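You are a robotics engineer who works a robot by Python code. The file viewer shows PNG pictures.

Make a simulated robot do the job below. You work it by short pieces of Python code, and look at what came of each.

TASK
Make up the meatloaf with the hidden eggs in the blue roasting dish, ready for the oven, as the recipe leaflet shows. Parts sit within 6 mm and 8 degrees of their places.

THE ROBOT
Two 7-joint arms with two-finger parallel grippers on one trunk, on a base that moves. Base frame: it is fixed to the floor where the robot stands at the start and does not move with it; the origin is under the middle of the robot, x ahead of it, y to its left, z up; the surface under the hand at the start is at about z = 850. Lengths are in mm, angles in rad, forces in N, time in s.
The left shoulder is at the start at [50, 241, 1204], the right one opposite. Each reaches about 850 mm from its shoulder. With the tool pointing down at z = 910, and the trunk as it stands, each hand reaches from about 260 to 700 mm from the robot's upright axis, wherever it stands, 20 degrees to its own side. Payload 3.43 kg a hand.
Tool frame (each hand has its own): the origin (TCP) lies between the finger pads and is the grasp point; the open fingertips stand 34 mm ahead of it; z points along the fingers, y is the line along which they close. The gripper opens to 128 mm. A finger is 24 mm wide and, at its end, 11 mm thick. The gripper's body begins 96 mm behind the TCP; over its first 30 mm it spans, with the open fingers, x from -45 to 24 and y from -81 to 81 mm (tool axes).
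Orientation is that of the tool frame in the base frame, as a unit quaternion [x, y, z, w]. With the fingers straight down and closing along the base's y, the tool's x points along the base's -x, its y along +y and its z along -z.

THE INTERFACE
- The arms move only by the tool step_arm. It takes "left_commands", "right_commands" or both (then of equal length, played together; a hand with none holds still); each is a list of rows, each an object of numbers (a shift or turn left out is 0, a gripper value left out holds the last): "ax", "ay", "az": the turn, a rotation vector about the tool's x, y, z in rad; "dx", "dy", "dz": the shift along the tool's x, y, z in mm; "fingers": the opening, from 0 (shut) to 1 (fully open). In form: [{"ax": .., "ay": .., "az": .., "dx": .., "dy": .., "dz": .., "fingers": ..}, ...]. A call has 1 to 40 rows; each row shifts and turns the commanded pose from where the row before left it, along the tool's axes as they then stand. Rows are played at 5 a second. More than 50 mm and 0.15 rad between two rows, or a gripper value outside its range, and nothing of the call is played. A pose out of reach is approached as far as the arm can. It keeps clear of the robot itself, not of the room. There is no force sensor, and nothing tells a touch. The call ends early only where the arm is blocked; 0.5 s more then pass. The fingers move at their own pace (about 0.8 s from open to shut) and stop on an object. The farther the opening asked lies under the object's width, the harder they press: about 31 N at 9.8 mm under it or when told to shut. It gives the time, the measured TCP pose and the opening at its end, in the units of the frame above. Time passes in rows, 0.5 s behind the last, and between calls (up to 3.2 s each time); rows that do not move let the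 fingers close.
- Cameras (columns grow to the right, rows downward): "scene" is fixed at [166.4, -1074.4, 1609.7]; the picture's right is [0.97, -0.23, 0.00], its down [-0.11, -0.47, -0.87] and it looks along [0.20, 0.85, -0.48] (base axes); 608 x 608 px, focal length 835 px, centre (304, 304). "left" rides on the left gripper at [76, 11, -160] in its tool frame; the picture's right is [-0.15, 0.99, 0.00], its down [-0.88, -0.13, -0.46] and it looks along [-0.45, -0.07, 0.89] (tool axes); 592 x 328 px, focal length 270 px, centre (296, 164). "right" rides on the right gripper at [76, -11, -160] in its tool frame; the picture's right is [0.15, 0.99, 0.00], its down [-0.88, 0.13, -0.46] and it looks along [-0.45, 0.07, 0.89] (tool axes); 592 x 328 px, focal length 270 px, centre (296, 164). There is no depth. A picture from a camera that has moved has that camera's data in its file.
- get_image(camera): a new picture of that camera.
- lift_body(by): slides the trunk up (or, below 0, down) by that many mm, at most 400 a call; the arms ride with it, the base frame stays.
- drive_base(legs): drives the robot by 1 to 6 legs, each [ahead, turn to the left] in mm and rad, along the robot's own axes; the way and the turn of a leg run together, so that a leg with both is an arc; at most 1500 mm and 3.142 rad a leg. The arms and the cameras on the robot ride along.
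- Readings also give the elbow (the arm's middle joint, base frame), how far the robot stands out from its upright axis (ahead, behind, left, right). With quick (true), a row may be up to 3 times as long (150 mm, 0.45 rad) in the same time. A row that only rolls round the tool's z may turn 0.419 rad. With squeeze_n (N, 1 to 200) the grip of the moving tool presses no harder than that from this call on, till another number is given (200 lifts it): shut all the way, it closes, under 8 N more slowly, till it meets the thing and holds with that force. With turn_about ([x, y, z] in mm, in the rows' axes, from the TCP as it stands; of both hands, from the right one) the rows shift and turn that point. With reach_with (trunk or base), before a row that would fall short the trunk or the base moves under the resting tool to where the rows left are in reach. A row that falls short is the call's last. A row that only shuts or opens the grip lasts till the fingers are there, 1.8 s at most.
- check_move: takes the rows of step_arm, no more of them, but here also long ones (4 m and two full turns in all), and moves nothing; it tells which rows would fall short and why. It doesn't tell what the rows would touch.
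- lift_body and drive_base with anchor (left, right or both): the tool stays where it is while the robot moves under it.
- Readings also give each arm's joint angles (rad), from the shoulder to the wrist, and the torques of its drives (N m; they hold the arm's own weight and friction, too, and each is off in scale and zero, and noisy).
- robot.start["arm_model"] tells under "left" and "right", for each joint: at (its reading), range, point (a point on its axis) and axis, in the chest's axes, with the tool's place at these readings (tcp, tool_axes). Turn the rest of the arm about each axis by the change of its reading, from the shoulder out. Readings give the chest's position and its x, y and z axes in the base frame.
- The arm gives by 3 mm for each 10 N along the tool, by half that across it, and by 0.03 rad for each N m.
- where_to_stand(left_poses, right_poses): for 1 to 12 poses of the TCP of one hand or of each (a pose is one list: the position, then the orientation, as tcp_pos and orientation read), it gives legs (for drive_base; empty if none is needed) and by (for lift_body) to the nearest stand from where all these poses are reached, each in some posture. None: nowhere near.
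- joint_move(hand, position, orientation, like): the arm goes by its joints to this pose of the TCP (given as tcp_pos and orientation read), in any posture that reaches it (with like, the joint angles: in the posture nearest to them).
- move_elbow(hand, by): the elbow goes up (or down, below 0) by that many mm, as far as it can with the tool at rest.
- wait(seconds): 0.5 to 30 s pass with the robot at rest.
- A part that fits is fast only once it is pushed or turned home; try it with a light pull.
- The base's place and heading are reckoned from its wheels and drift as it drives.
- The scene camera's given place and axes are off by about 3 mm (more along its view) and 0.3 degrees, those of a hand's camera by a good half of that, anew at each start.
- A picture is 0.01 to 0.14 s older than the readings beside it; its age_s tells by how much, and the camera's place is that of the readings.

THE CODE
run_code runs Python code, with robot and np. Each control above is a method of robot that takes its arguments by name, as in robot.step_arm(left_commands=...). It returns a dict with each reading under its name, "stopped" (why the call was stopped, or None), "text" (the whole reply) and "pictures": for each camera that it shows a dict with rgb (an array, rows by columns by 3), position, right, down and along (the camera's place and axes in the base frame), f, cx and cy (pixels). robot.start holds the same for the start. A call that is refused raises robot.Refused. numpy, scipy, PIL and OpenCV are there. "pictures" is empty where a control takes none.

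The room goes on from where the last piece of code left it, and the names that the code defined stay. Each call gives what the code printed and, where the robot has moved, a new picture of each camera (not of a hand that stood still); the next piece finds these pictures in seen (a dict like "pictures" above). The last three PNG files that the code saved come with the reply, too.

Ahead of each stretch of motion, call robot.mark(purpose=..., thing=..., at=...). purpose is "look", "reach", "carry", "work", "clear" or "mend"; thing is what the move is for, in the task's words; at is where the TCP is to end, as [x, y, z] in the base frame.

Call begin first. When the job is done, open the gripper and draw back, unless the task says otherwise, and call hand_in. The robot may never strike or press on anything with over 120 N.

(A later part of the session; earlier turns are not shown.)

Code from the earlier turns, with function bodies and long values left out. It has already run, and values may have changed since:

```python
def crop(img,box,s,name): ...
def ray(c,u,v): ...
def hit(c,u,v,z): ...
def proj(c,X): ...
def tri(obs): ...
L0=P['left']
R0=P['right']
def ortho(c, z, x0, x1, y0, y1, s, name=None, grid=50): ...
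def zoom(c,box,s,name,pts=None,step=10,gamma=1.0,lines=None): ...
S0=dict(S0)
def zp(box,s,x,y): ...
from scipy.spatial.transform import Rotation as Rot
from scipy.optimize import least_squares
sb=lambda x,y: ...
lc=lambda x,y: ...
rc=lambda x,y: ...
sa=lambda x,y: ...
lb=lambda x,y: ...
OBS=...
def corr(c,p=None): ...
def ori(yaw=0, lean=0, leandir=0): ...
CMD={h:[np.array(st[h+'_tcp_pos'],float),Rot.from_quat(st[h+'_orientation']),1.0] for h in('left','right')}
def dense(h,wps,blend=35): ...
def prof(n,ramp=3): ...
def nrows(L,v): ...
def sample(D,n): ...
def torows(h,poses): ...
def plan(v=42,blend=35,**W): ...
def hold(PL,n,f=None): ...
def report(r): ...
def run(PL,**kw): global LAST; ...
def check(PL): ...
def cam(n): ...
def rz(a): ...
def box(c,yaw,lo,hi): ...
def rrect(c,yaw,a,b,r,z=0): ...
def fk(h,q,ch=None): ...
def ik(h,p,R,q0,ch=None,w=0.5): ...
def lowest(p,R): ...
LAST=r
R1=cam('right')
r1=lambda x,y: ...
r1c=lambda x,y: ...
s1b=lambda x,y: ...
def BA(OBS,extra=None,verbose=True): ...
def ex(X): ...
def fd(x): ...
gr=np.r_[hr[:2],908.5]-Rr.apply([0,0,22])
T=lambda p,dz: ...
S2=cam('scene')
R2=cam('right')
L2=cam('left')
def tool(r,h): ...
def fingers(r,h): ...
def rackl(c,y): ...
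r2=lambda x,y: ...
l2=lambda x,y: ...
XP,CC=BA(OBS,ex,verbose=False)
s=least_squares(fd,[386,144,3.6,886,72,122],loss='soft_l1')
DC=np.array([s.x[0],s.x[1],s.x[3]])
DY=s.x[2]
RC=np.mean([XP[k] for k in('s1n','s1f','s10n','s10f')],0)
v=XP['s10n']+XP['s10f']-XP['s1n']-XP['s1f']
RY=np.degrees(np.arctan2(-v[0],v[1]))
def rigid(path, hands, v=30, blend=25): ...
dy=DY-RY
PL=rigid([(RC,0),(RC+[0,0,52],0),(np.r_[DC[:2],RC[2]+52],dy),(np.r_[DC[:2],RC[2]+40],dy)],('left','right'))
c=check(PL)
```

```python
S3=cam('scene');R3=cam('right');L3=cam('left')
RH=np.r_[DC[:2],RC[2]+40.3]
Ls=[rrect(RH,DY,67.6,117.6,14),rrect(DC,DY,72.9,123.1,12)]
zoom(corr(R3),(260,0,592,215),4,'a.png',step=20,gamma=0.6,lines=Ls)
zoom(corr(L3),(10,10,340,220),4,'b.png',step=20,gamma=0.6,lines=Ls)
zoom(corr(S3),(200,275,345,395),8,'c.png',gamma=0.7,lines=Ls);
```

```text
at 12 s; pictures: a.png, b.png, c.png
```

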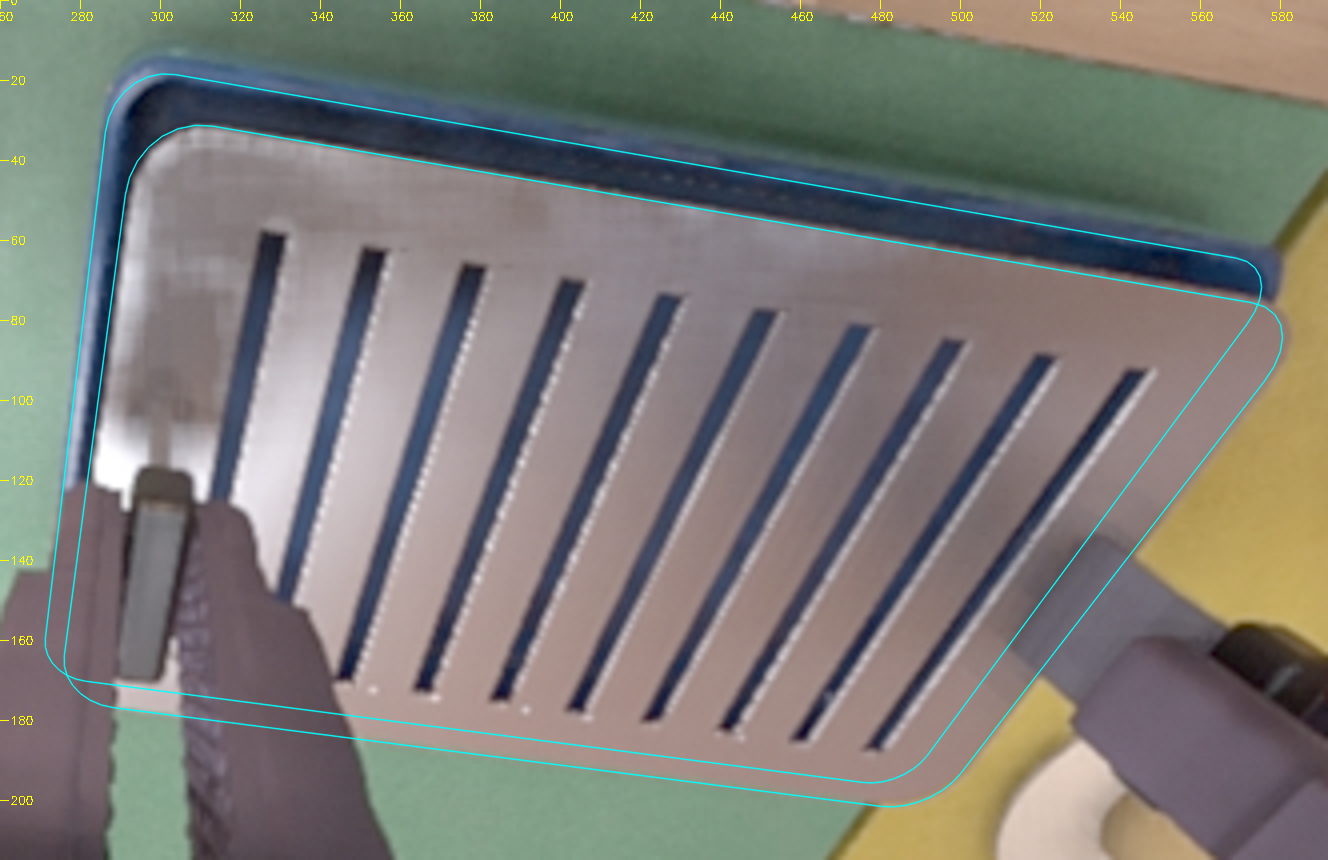

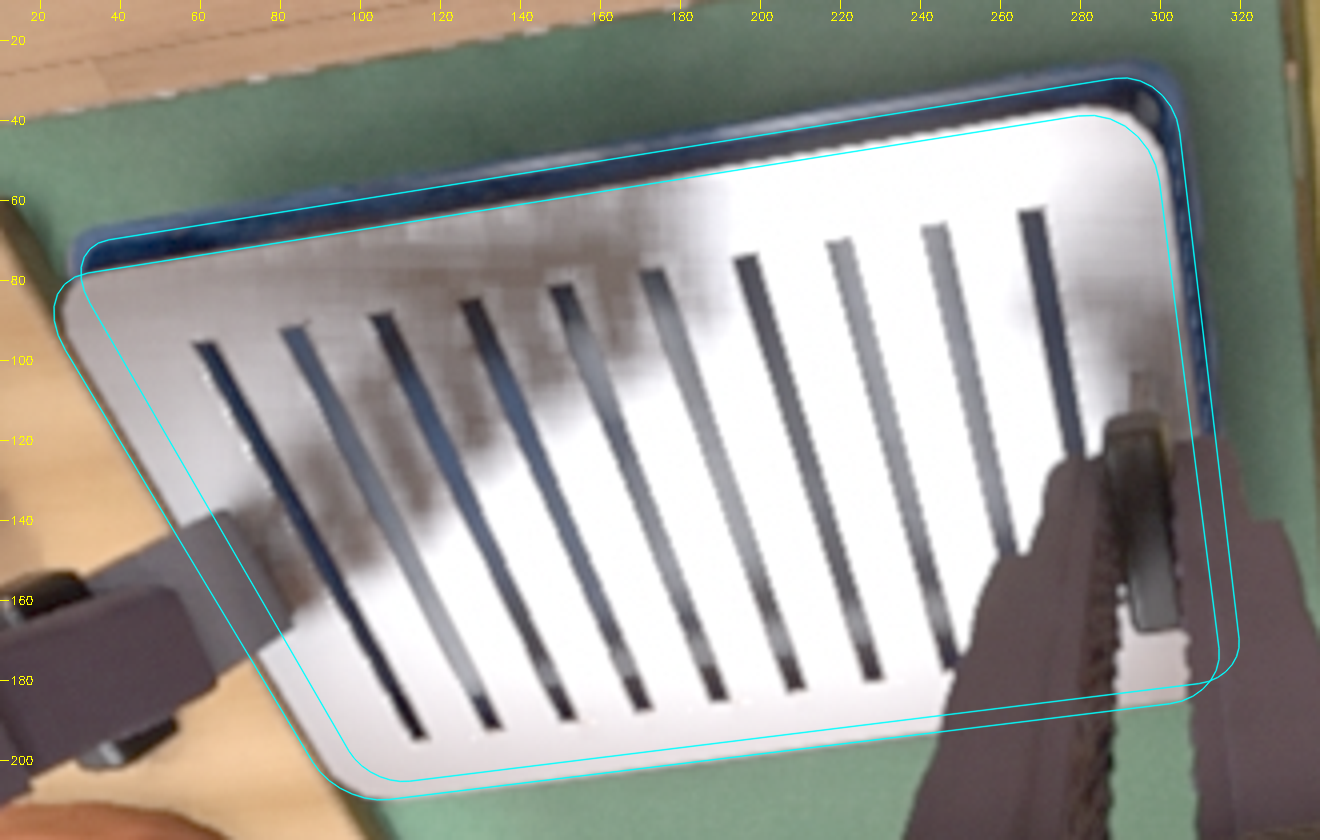

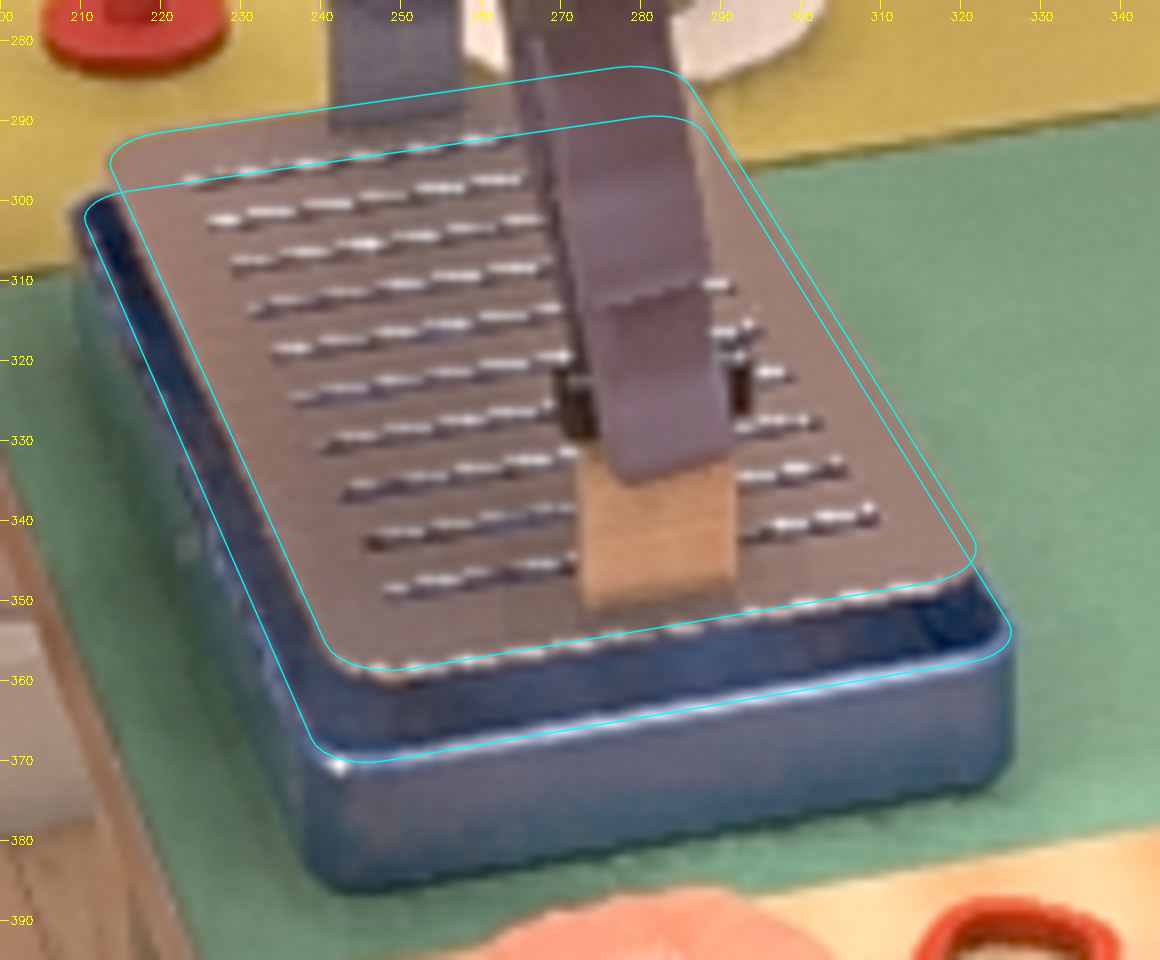

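```python
c0=np.r_[DC[:2],RC[2]+40]
PL=rigid([(c0,0),(c0+[-0.8,0,-8],0),(c0+[-0.8,0,-36.5],0)],('left','right'),v=9)
robot.mark(purpose='carry',thing='roasting rack',at=PL['right'][-1][0].tolist())
run(PL)
S4=cam('scene');R4=cam('right');L4=cam('left')
RH=np.r_[DC[:2],RC[2]+3.8]
Ls=[rrect(RH,DY,67.6,117.6,14),rrect(DC,DY,72.9,123.1,12)]
zoom(corr(R4),(260,0,592,215),4,'a.png',step=20,gamma=0.6,lines=Ls)
zoom(corr(L4),(10,0,340,220),4,'b.png',step=20,gamma=0.6,lines=Ls);
```

```text
t 13.5 stopped None chest [0.3, 0.5, 1205.8]
left [380.6, 249.3, 935.9] err [ 2.5 -0.8  1.9] [0.0, -0.11, 0.07] grip 11.9 q [1.602, 1.058, -1.724, 2.124, -1.627, 1.456, -2.007] elbow [218.0, 503.1, 1205.6] tau [9.3, 0.23, 5.79, 0.13, -0.1, -0.01, 0.11]
right [389.4, 39.0, 936.2] err [0.5 1.7 2.4] [0.2, -0.14, 0.09] grip 11.7 q [1.812, 0.079, -1.916, 1.782, 1.6, -1.21, 1.614] elbow [351.9, -247.1, 1272.1] tau [10.98, 1.39, 1.79, 0.04, 0.57, -0.27, 0.05]
at 13 s; pictures: scene, right, left, a.png, b.png
```

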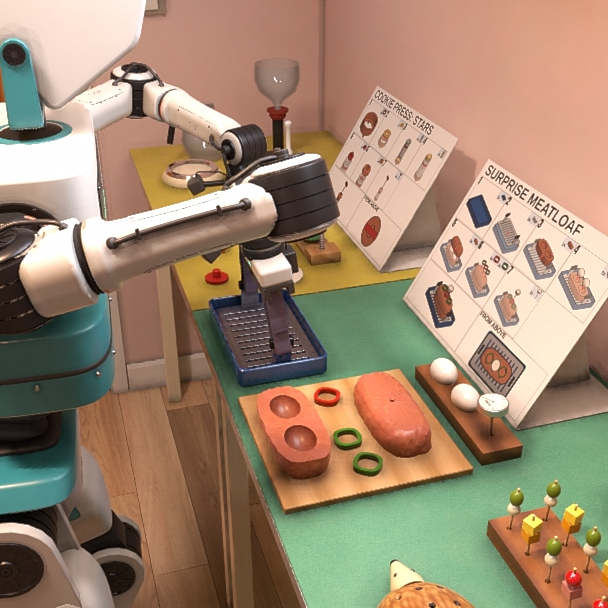

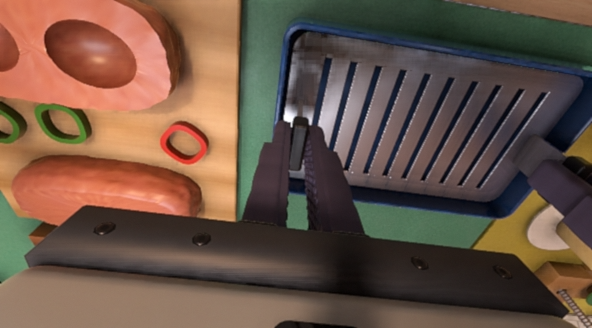

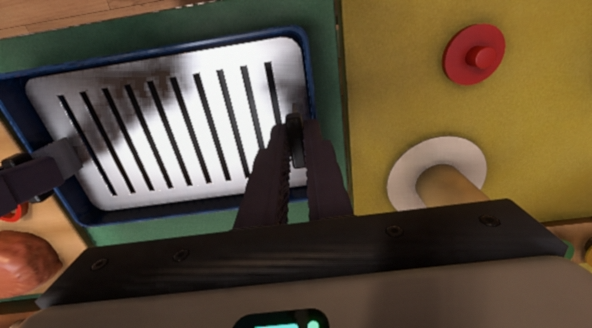

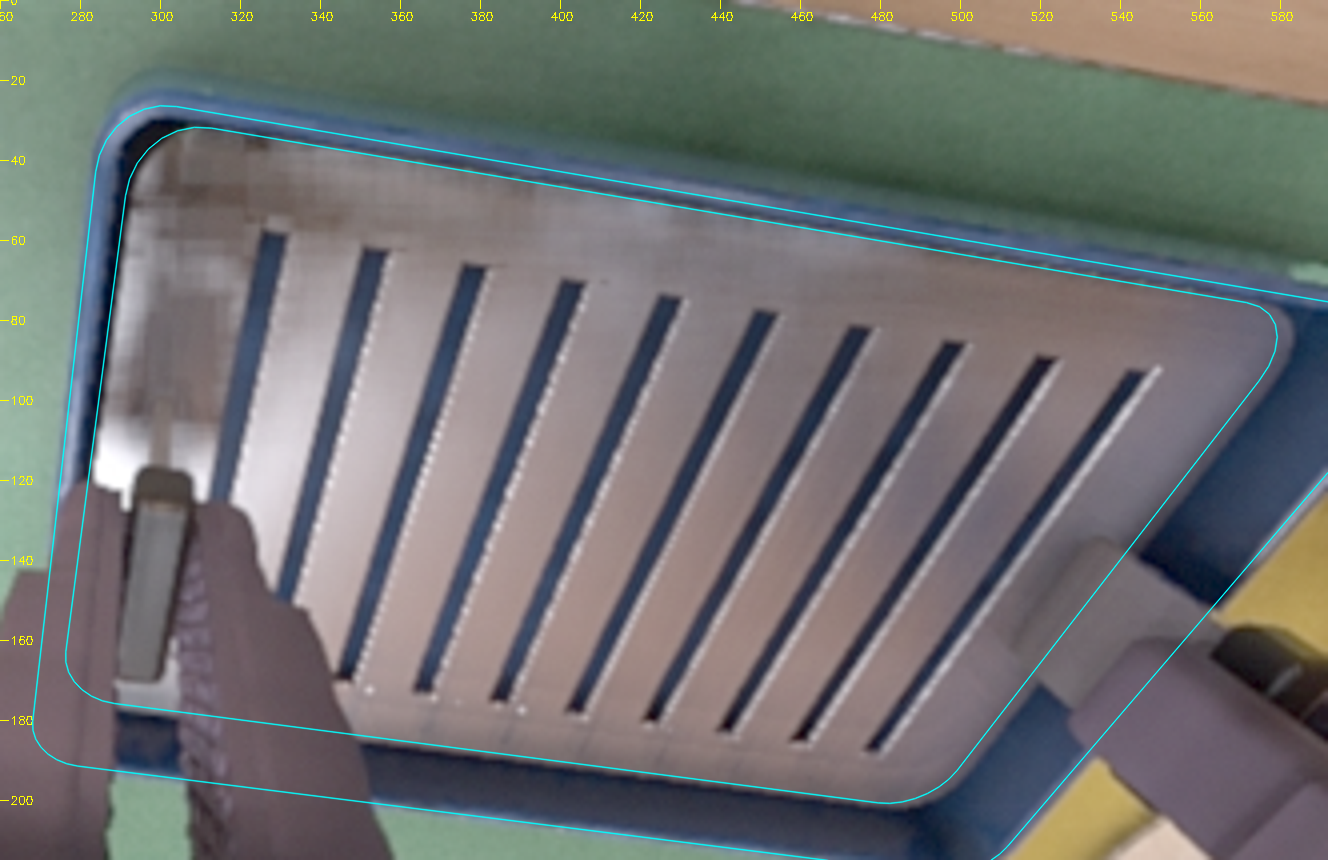

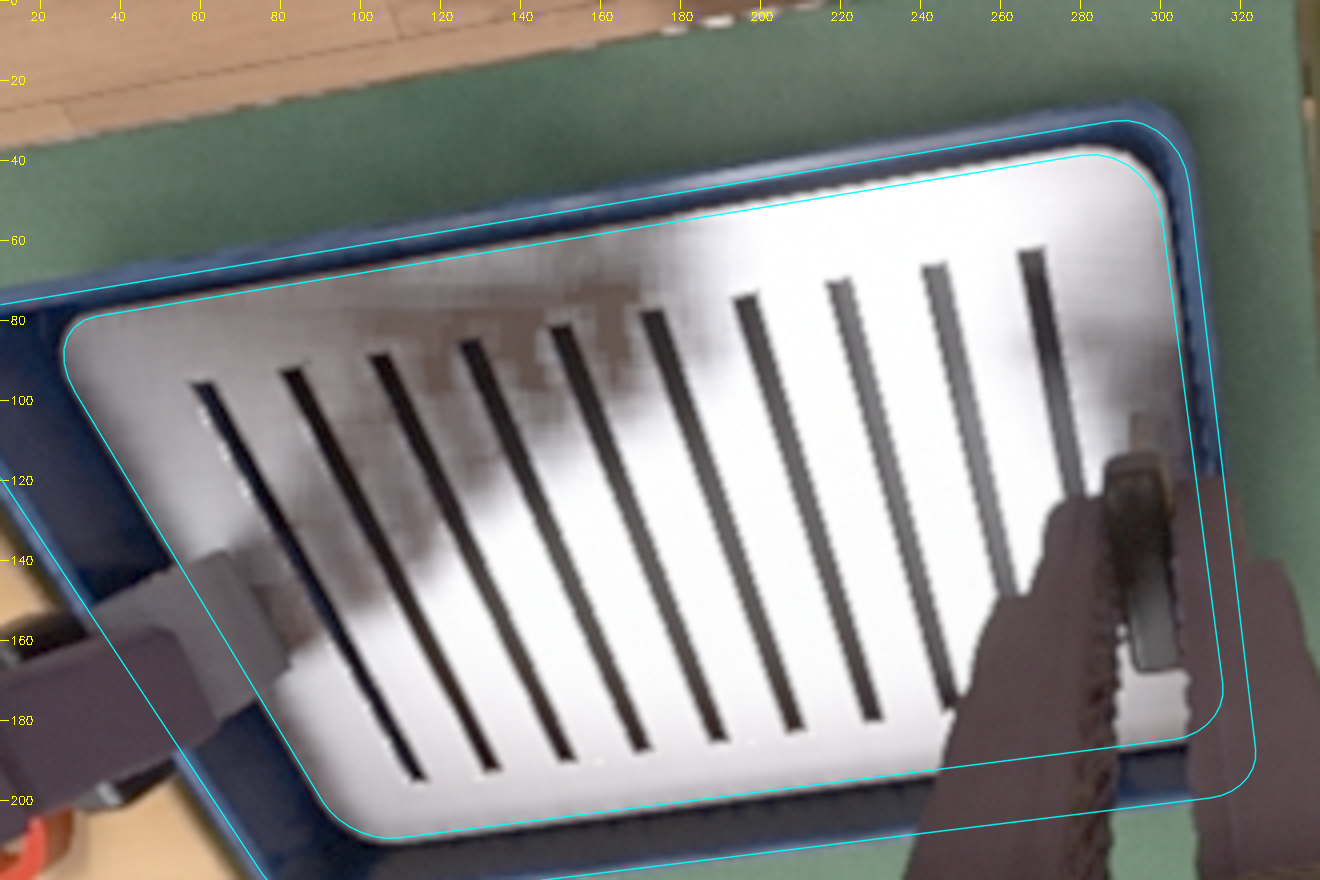

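```python
ortho(corr(R0),895,300,440,-250,-40,5,'a.png',grid=20)
ortho(corr(L0),895,300,440,-250,-40,5,'b.png',grid=20)
ortho(corr(R1),896.5,400,680,-260,-20,4,'c.png',grid=20)
for k in XP: print(k,XP[k],end='; ')
```

```text
bA [312.7 -18.9 858.7]; bB [ 329.5 -278.1  858.7]; bC [ 598.3 -260.3  858.7]; bD [580.8  -1.8 858.9]; hole [ 522.  -131.7  896.5]; g1 [ 445.8 -164.7  868.1]; g2 [ 457.4 -224.3  868. ]; h1 [ 367.2 -107.5  895. ]; h2 [ 372.3 -183.7  894.9]; egg1 [635.2 -55.4 881. ]; stand [601.9 -17.3 869.5]; s1n [525.8  65.8 859.4]; s1f [628.4  78.5 859.5]; s10f [606.1 257.5 859.3]; s2n [523.6  85.8 859.4]; leaf [670.4 233.6 854.6]; s3n [521.  105.7 859.3]; red [443.7 -58.3 868.2]; egg2 [ 639.5 -130.   881. ]; thole [ 646.7 -210.5  869.5]; standB [ 617.3 -246.5  869.5]; s10n [503.3 244.7 859.5];
at 13 s; pictures: a.png, b.png, c.png
```

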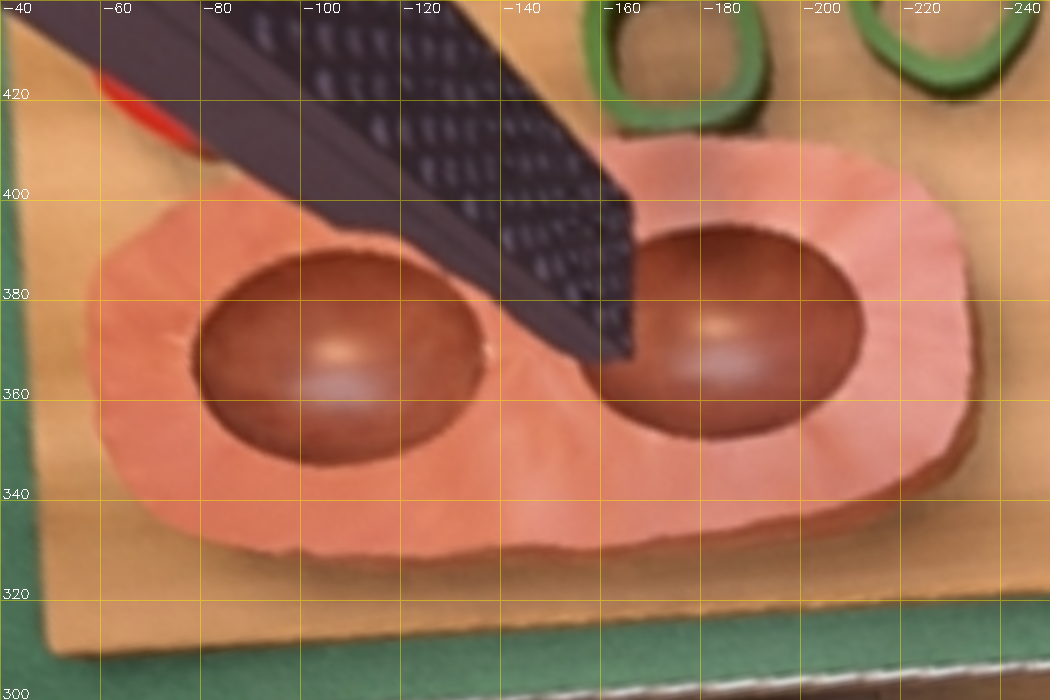

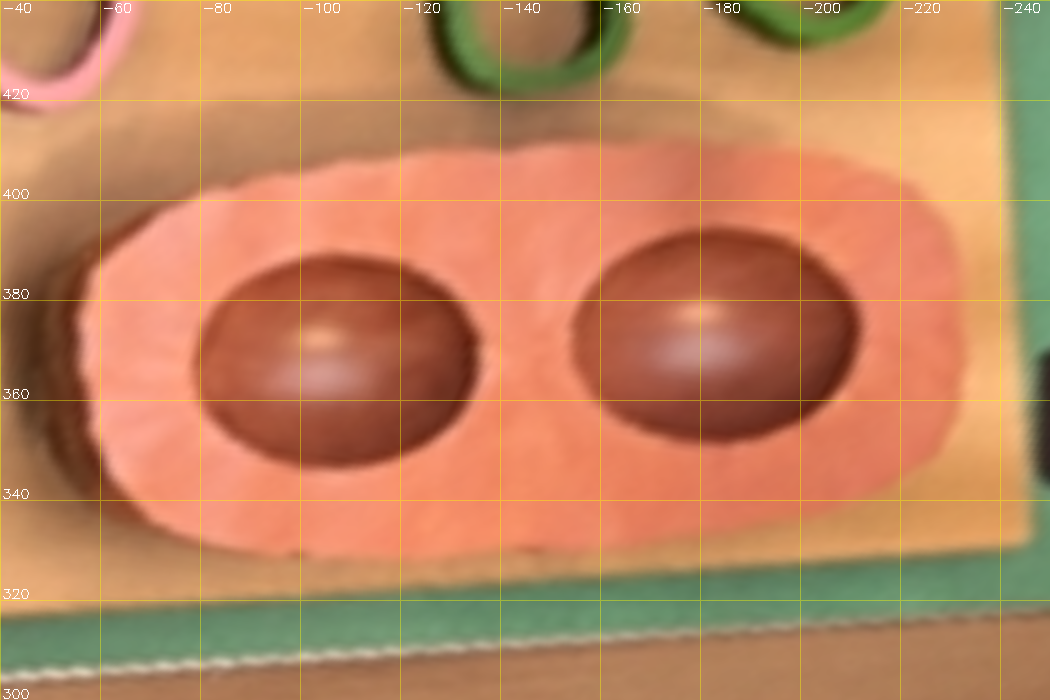

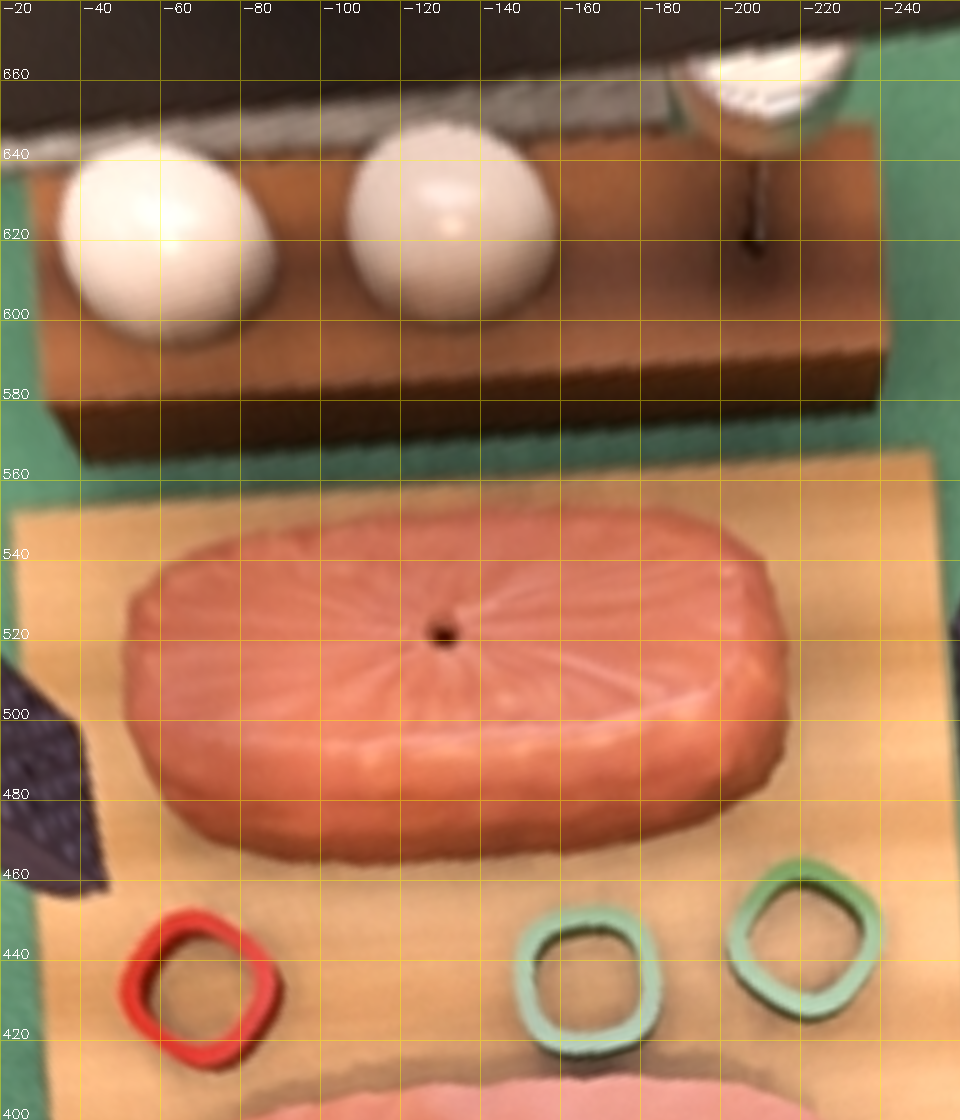

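```python
LB=(XP['h1']+XP['h2'])/2;v=XP['h1']-XP['h2'];LBY=np.degrees(np.arctan2(-v[0],v[1]));print(LB,LBY)
pl,pr=CMD['left'][0],CMD['right'][0]
sv={h:list(CMD[h]) for h in CMD}
PLo={h:[(CMD[h][0],CMD[h][1],34/128)] for h in('left','right')}
for h in CMD: CMD[h][2]=34/128
gB=np.r_[LB[:2],907]
PL=plan(left=[(pl+[0,0,55],),([400,350,1010],ori(-18))],right=[(pr+[0,0,55],),(gB+[0,0,62],ori(90+LBY),102),(gB,)],blend=30)
c=check(PL)
CMD.update(sv)
if 'every row is in reach' in c['text']:
    robot.mark(purpose='clear',thing='roasting rack',at=(pr+[0,0,55]).tolist())
    run(PLo)
    robot.mark(purpose='reach',thing='lower half of the meatloaf',at=gB.tolist())
    run(PL)
```

```text
[ 369.8 -145.6  894.9] 3.8167794478364523
18 rows: every row is in reach
t 14.2 stopped None chest [0.7, 0.5, 1205.3]
left [380.2, 250.9, 934.6] err [2.1 0.8 0.6] [0.0, -0.11, 0.07] grip 33.3 q [1.599, 1.059, -1.726, 2.126, -1.63, 1.452, -2.007] elbow [222.6, 501.3, 1206.4] tau [10.46, -0.49, 6.63, 0.5, 0.17, 0.08, 0.04]
right [389.7, 36.8, 933.2] err [ 0.8 -0.5 -0.6] [0.2, -0.14, 0.09] grip 33.6 q [1.808, 0.079, -1.922, 1.784, 1.595, -1.206, 1.62] elbow [350.4, -244.6, 1271.8] tau [14.19, 1.2, 3.89, -1.09, -0.15, 0.11, 0.08]
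t 18.3 stopped None chest [0.0, -0.1, 1204.1]
left [401.7, 351.5, 1009.5] err [ 1.7  1.5 -0.5] [-0.13, -0.1, -0.06] grip 33.3 q [1.772, 1.26, -1.669, 1.965, -1.477, 1.632, -2.751] elbow [163.7, 529.3, 1223.3] tau [8.71, -2.17, 6.89, -0.46, 0.1, 0.01, 0.01]
right [369.2, -146.7, 906.5] err [-0.6 -1.1 -0.5] [-0.01, 0.16, -0.01] grip 101.6 q [1.733, 0.689, -1.967, 2.098, 1.534, -1.255, -0.248] elbow [300.5, -425.3, 1237.8] tau [11.84, 0.44, 3.61, -0.5, -0.07, 0.16, -0.01]
at 18 s; pictures: scene, right, left
```

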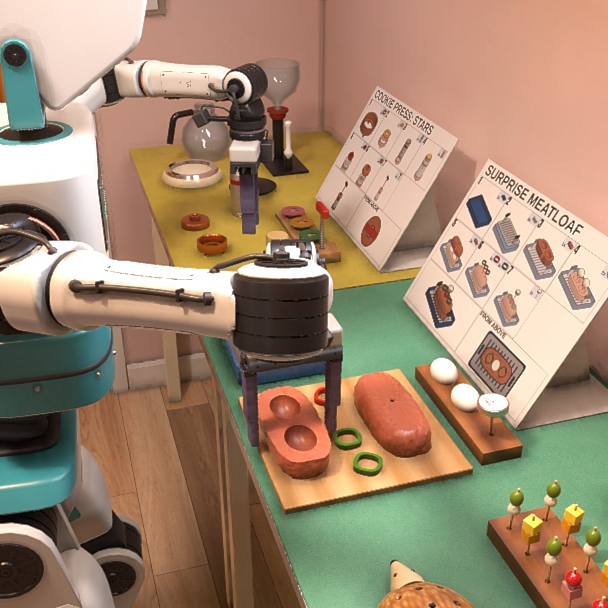

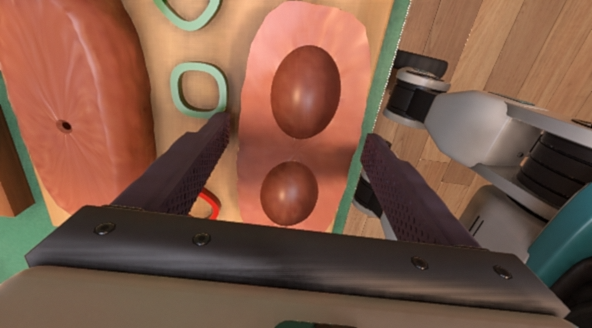

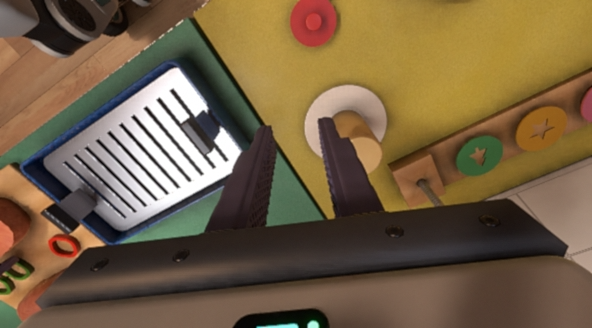

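```python
S5=cam('scene');R5=cam('right');L5=cam('left')
def ell(c,yaw,a,b):
    t=np.linspace(0,2*np.pi,50);return rz(yaw).apply(np.c_[a*np.cos(t),b*np.sin(t),0*t])+c
def hollows(c,yaw): return [ell(c+rz(yaw).apply([0,s*38.2,0]),yaw,21.5,29) for s in(-1,1)]
zoom(corr(R5),(150,0,450,240),4,'a.png',step=20,gamma=0.9,lines=hollows(LB,LBY)+fingers(LAST,'right'))
RH=np.r_[DC[:2],864.5]
def slots(c,y): return [rz(y).apply([[-51.7,k,0],[51.7,k,0]])+c for k in np.arange(-90,91,20)]
zoom(corr(L5),(10,50,260,260),5,'b.png',step=20,gamma=0.7,lines=[rrect(RH,DY,67.6,117.6,14),rrect(DC+[0,0,1],DY,72.9,123.1,12)]+slots(RH,DY));
```

```text
at 18 s; pictures: a.png, b.png
```

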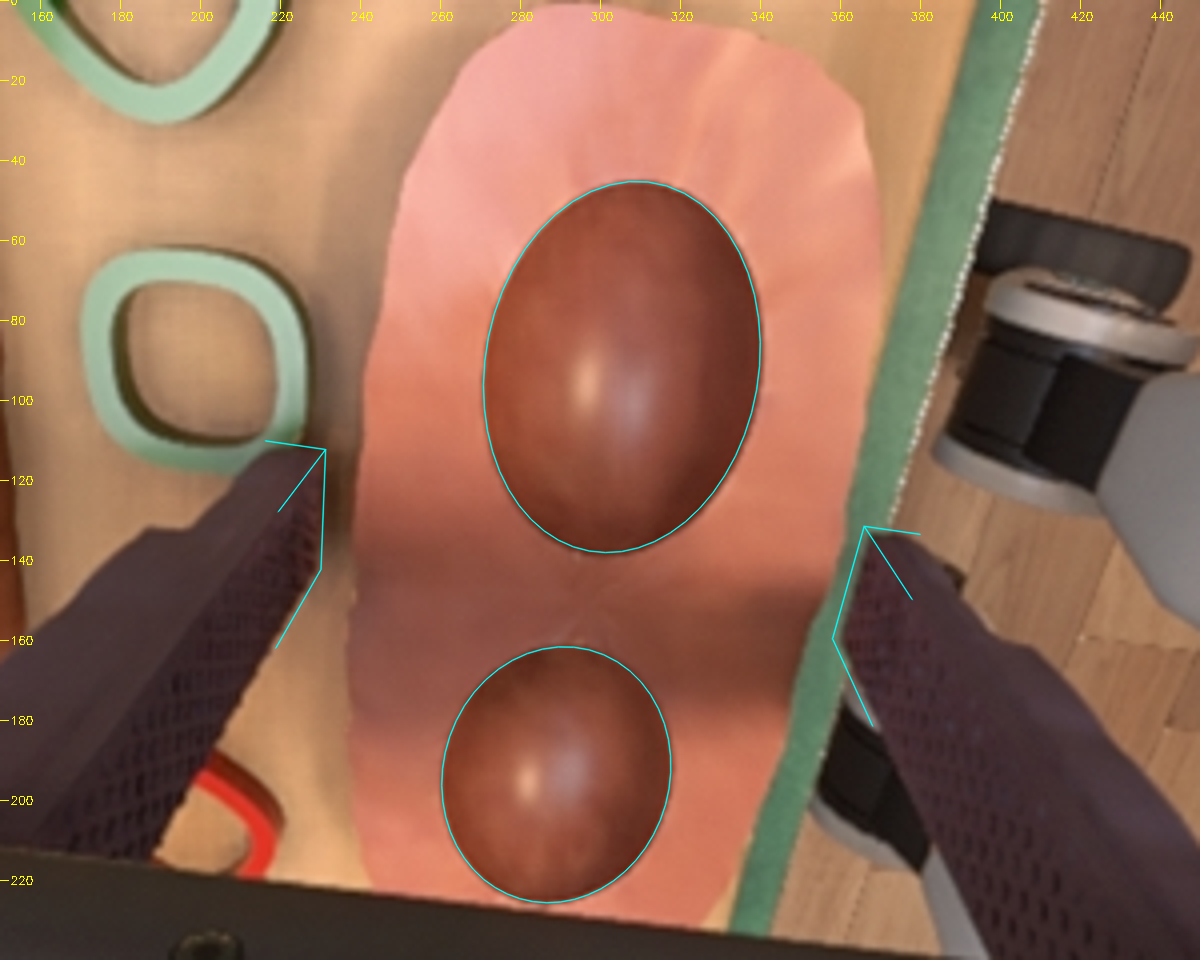

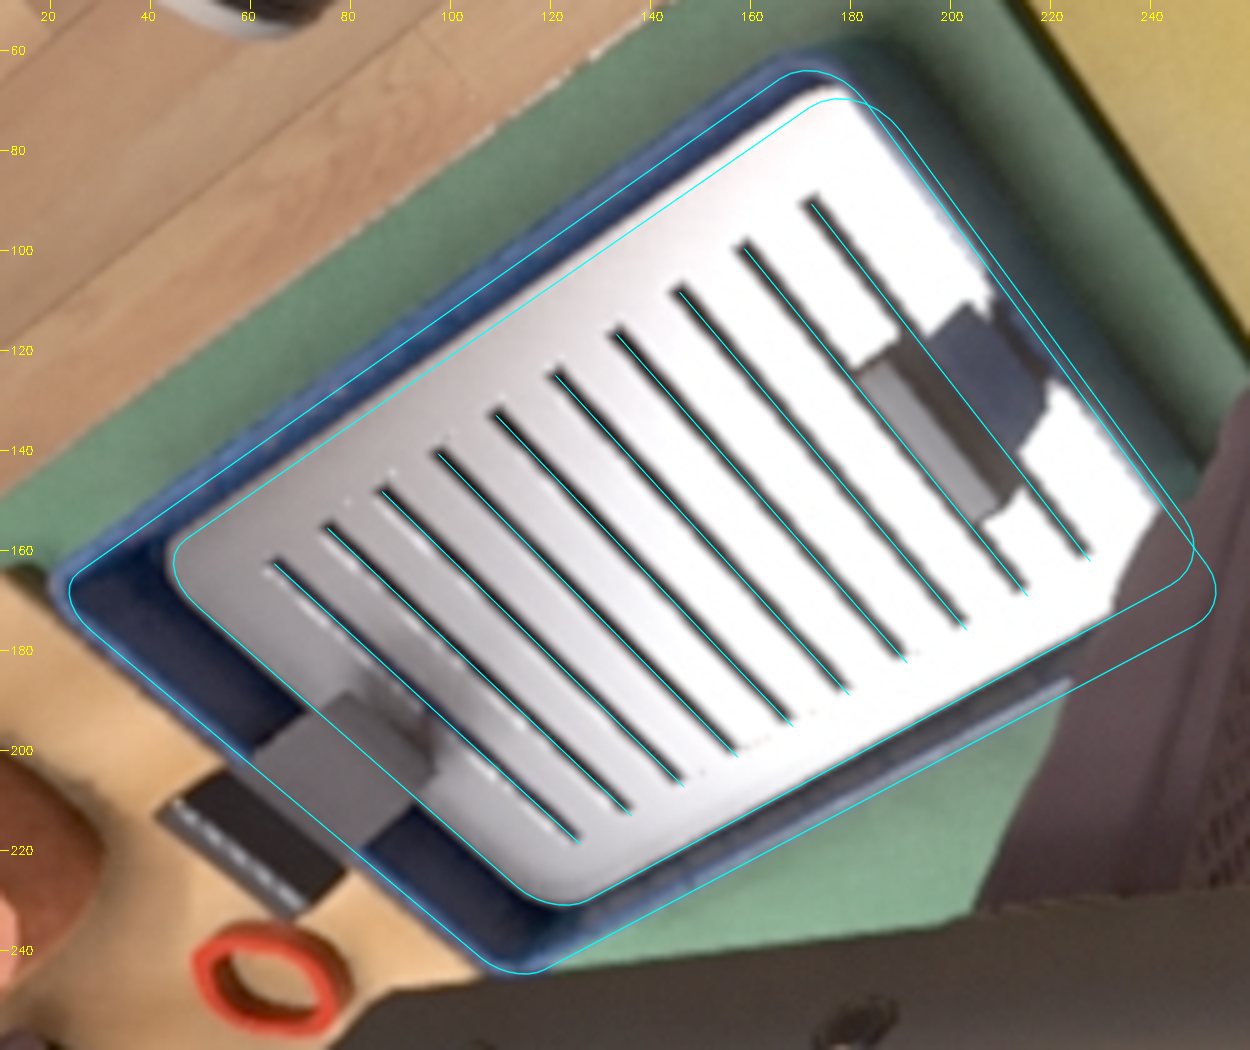

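```python
def grip(h,w,**kw): return run({h:[(CMD[h][0],CMD[h][1],w/128)]},**kw)
grip('right',0,squeeze_n=18)
assert 72<LAST['right_grip_width']<88
DT=np.array([386.7,144.3])
dy=DY-LBY
PL=rigid([(LB,0),(LB+[0,0,85],0),(np.r_[DT,LB[2]+85],dy),(np.r_[DT,LB[2]+16],dy)],('right',),v=38,blend=28)
c=check(PL)
if 'every row is in reach' in c['text']:
    robot.mark(purpose='carry',thing='lower half of the meatloaf',at=PL['right'][-1][0].tolist())
    run(PL)
    S6=cam('scene');R6=cam('right');L6=cam('left')
    LH=np.r_[DT,LB[2]+16];RH=np.r_[DT,864.5]
    Ls=[rrect(RH,DY,67.6,117.6,14),rrect(np.r_[DT,884],DY,72.9,123.1,12)]+hollows(LH,DY)
    zoom(corr(R6),(150,0,450,240),4,'a.png',step=20,gamma=0.8,lines=Ls)
    zoom(corr(L6),(10,50,260,260),5,'b.png',step=20,gamma=0.8,lines=Ls)
```

```text
t 19.6 stopped None chest [0.2, -0.0, 1204.0]
left [401.6, 351.5, 1009.1] err [ 1.6  1.5 -0.9] [-0.11, 0.02, -0.06] grip 33.3 q [1.772, 1.26, -1.667, 1.965, -1.477, 1.634, -2.749] elbow [163.7, 529.3, 1223.3] tau [9.11, -1.84, 7.03, -0.4, 0.14, 0.01, 0.03]
right [369.4, -146.8, 906.2] err [-0.4 -1.2 -0.8] [-0.01, 0.16, -0.01] grip 79.9 q [1.733, 0.689, -1.967, 2.098, 1.536, -1.257, -0.248] elbow [300.5, -425.3, 1237.8] tau [12.36, 0.46, 3.94, -0.39, 0.11, -0.02, -0.03]
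14 rows: every row is in reach
t 22.8 stopped None chest [-0.5, -0.5, 1203.3]
left [401.9, 351.7, 1009.1] err [ 1.9  1.7 -0.9] [-0.11, 0.02, -0.06] grip 33.3 q [1.772, 1.26, -1.667, 1.965, -1.477, 1.635, -2.749] elbow [163.7, 527.9, 1224.5] tau [8.81, -1.77, 6.99, -0.37, 0.18, 0.02, 0.01]
right [386.5, 143.5, 922.2] err [-0.2 -0.8 -0.8] [-0.01, 0.16, 0.11] grip 79.9 q [1.676, -0.253, -1.838, 1.278, 1.759, -1.321, -0.145] elbow [340.9, -141.5, 1231.7] tau [15.34, 1.83, 4.79, -1.14, 0.02, 0.06, 0.01]
at 23 s; pictures: scene, right, a.png, b.png
```

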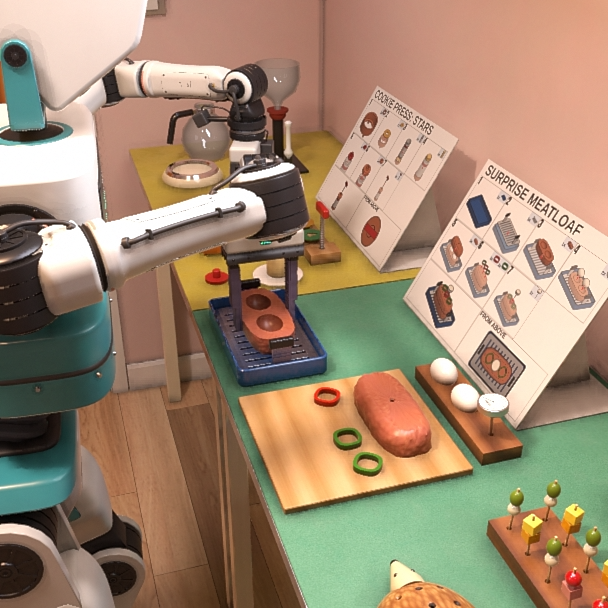

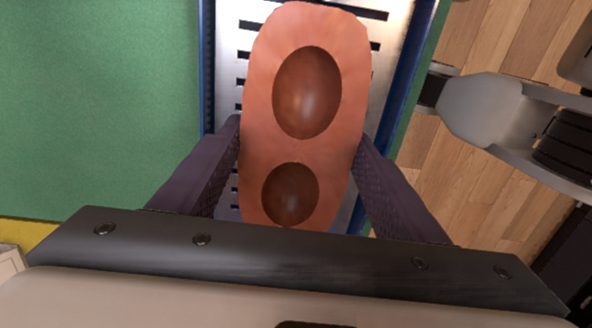

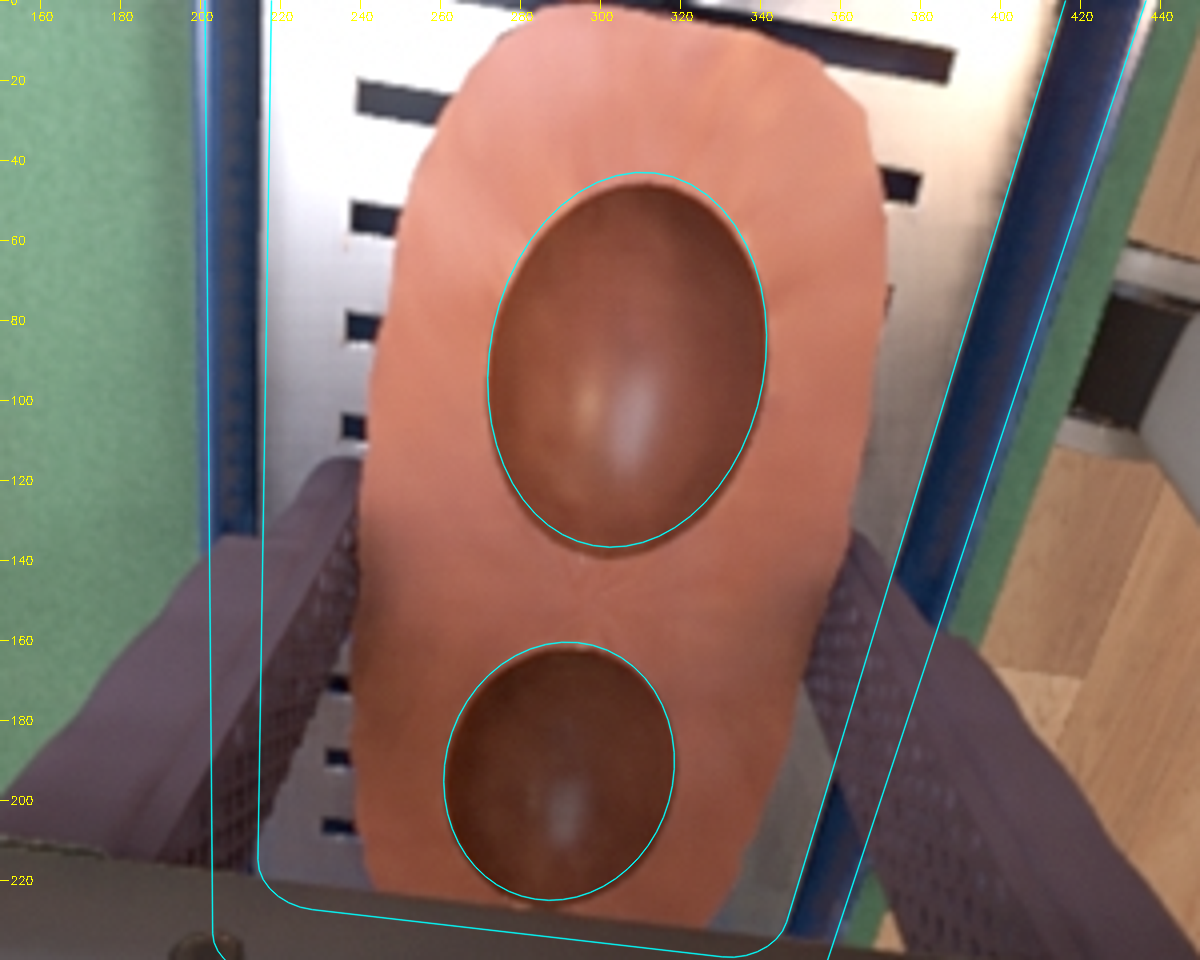

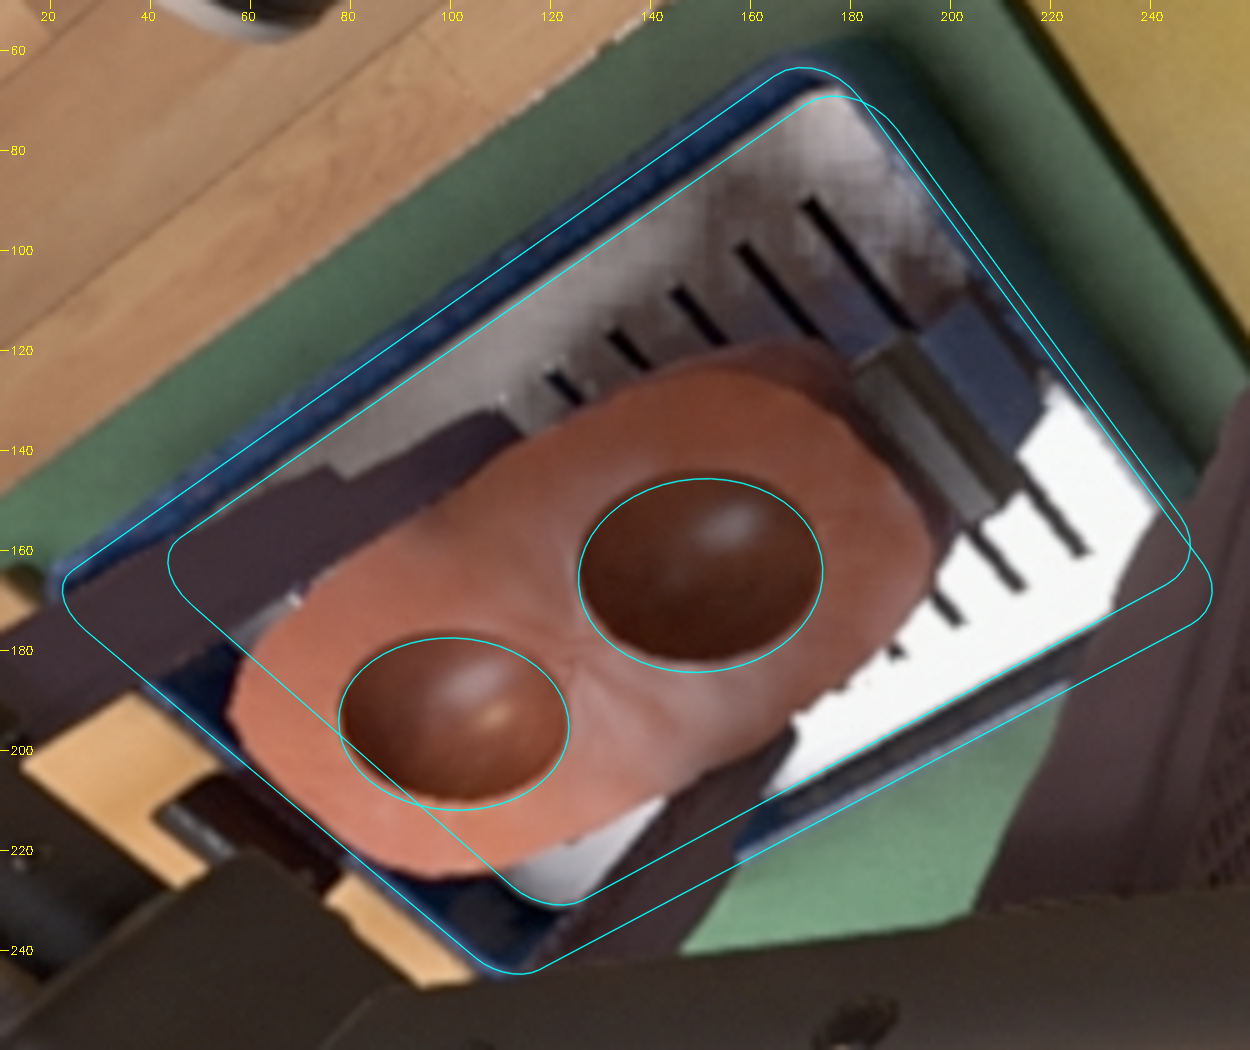

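```python
c0=np.r_[DT,LB[2]+16]
PL=rigid([(c0,0),(c0+[0.7,-0.6,-10.6],0)],('right',),v=6)
robot.mark(purpose='carry',thing='lower half of the meatloaf',at=PL['right'][-1][0].tolist())
run(PL)
def sil(c,C,yaw,ax):
    # silhouette of an ellipsoid
    A=rz(yaw).as_matrix()@np.diag(ax);o=np.linalg.solve(A,c['position']-C);d=np.linalg.norm(o);n=o/d
    u=np.cross(n,[0,0,1.]);u/=np.linalg.norm(u);w=np.cross(n,u);t=np.linspace(0,2*np.pi,60)[:,None]
    return (n/d+np.sqrt(1-1/d**2)*(np.cos(t)*u+np.sin(t)*w))@A.T+C
def eggl(c,ax=(20,27,20)): return [sil(c,XP[k],3.8,ax) for k in('egg1','egg2')]
c=CC[id(R2)];zoom(c,(10,95,220,195),6,'a.png',lines=eggl(c))
c=corr(S0);zoom(c,(415,345,530,470),9,'b.png',lines=eggl(c))
zoom(R2,(40,160,240,230),6,'c.png');
```

```text
t 24.2 stopped None chest [-0.5, -0.5, 1203.3]
left [401.9, 351.6, 1009.0] err [ 1.9  1.6 -1. ] [-0.11, 0.02, -0.06] grip 33.3 q [1.772, 1.26, -1.667, 1.965, -1.477, 1.635, -2.749] elbow [163.7, 527.9, 1224.5] tau [9.22, -1.92, 7.11, -0.41, 0.18, 0.02, 0.03]
right [388.7, 143.7, 911.5] err [ 1.3 -0.  -0.9] [-0.01, 0.16, 0.11] grip 79.9 q [1.655, -0.255, -1.852, 1.267, 1.745, -1.309, -0.15] elbow [343.9, -144.1, 1222.2] tau [15.07, 1.37, 4.66, -1.91, 0.06, 0.01, 0.02]
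at 24 s; pictures: scene, right, a.png, b.png, c.png
```

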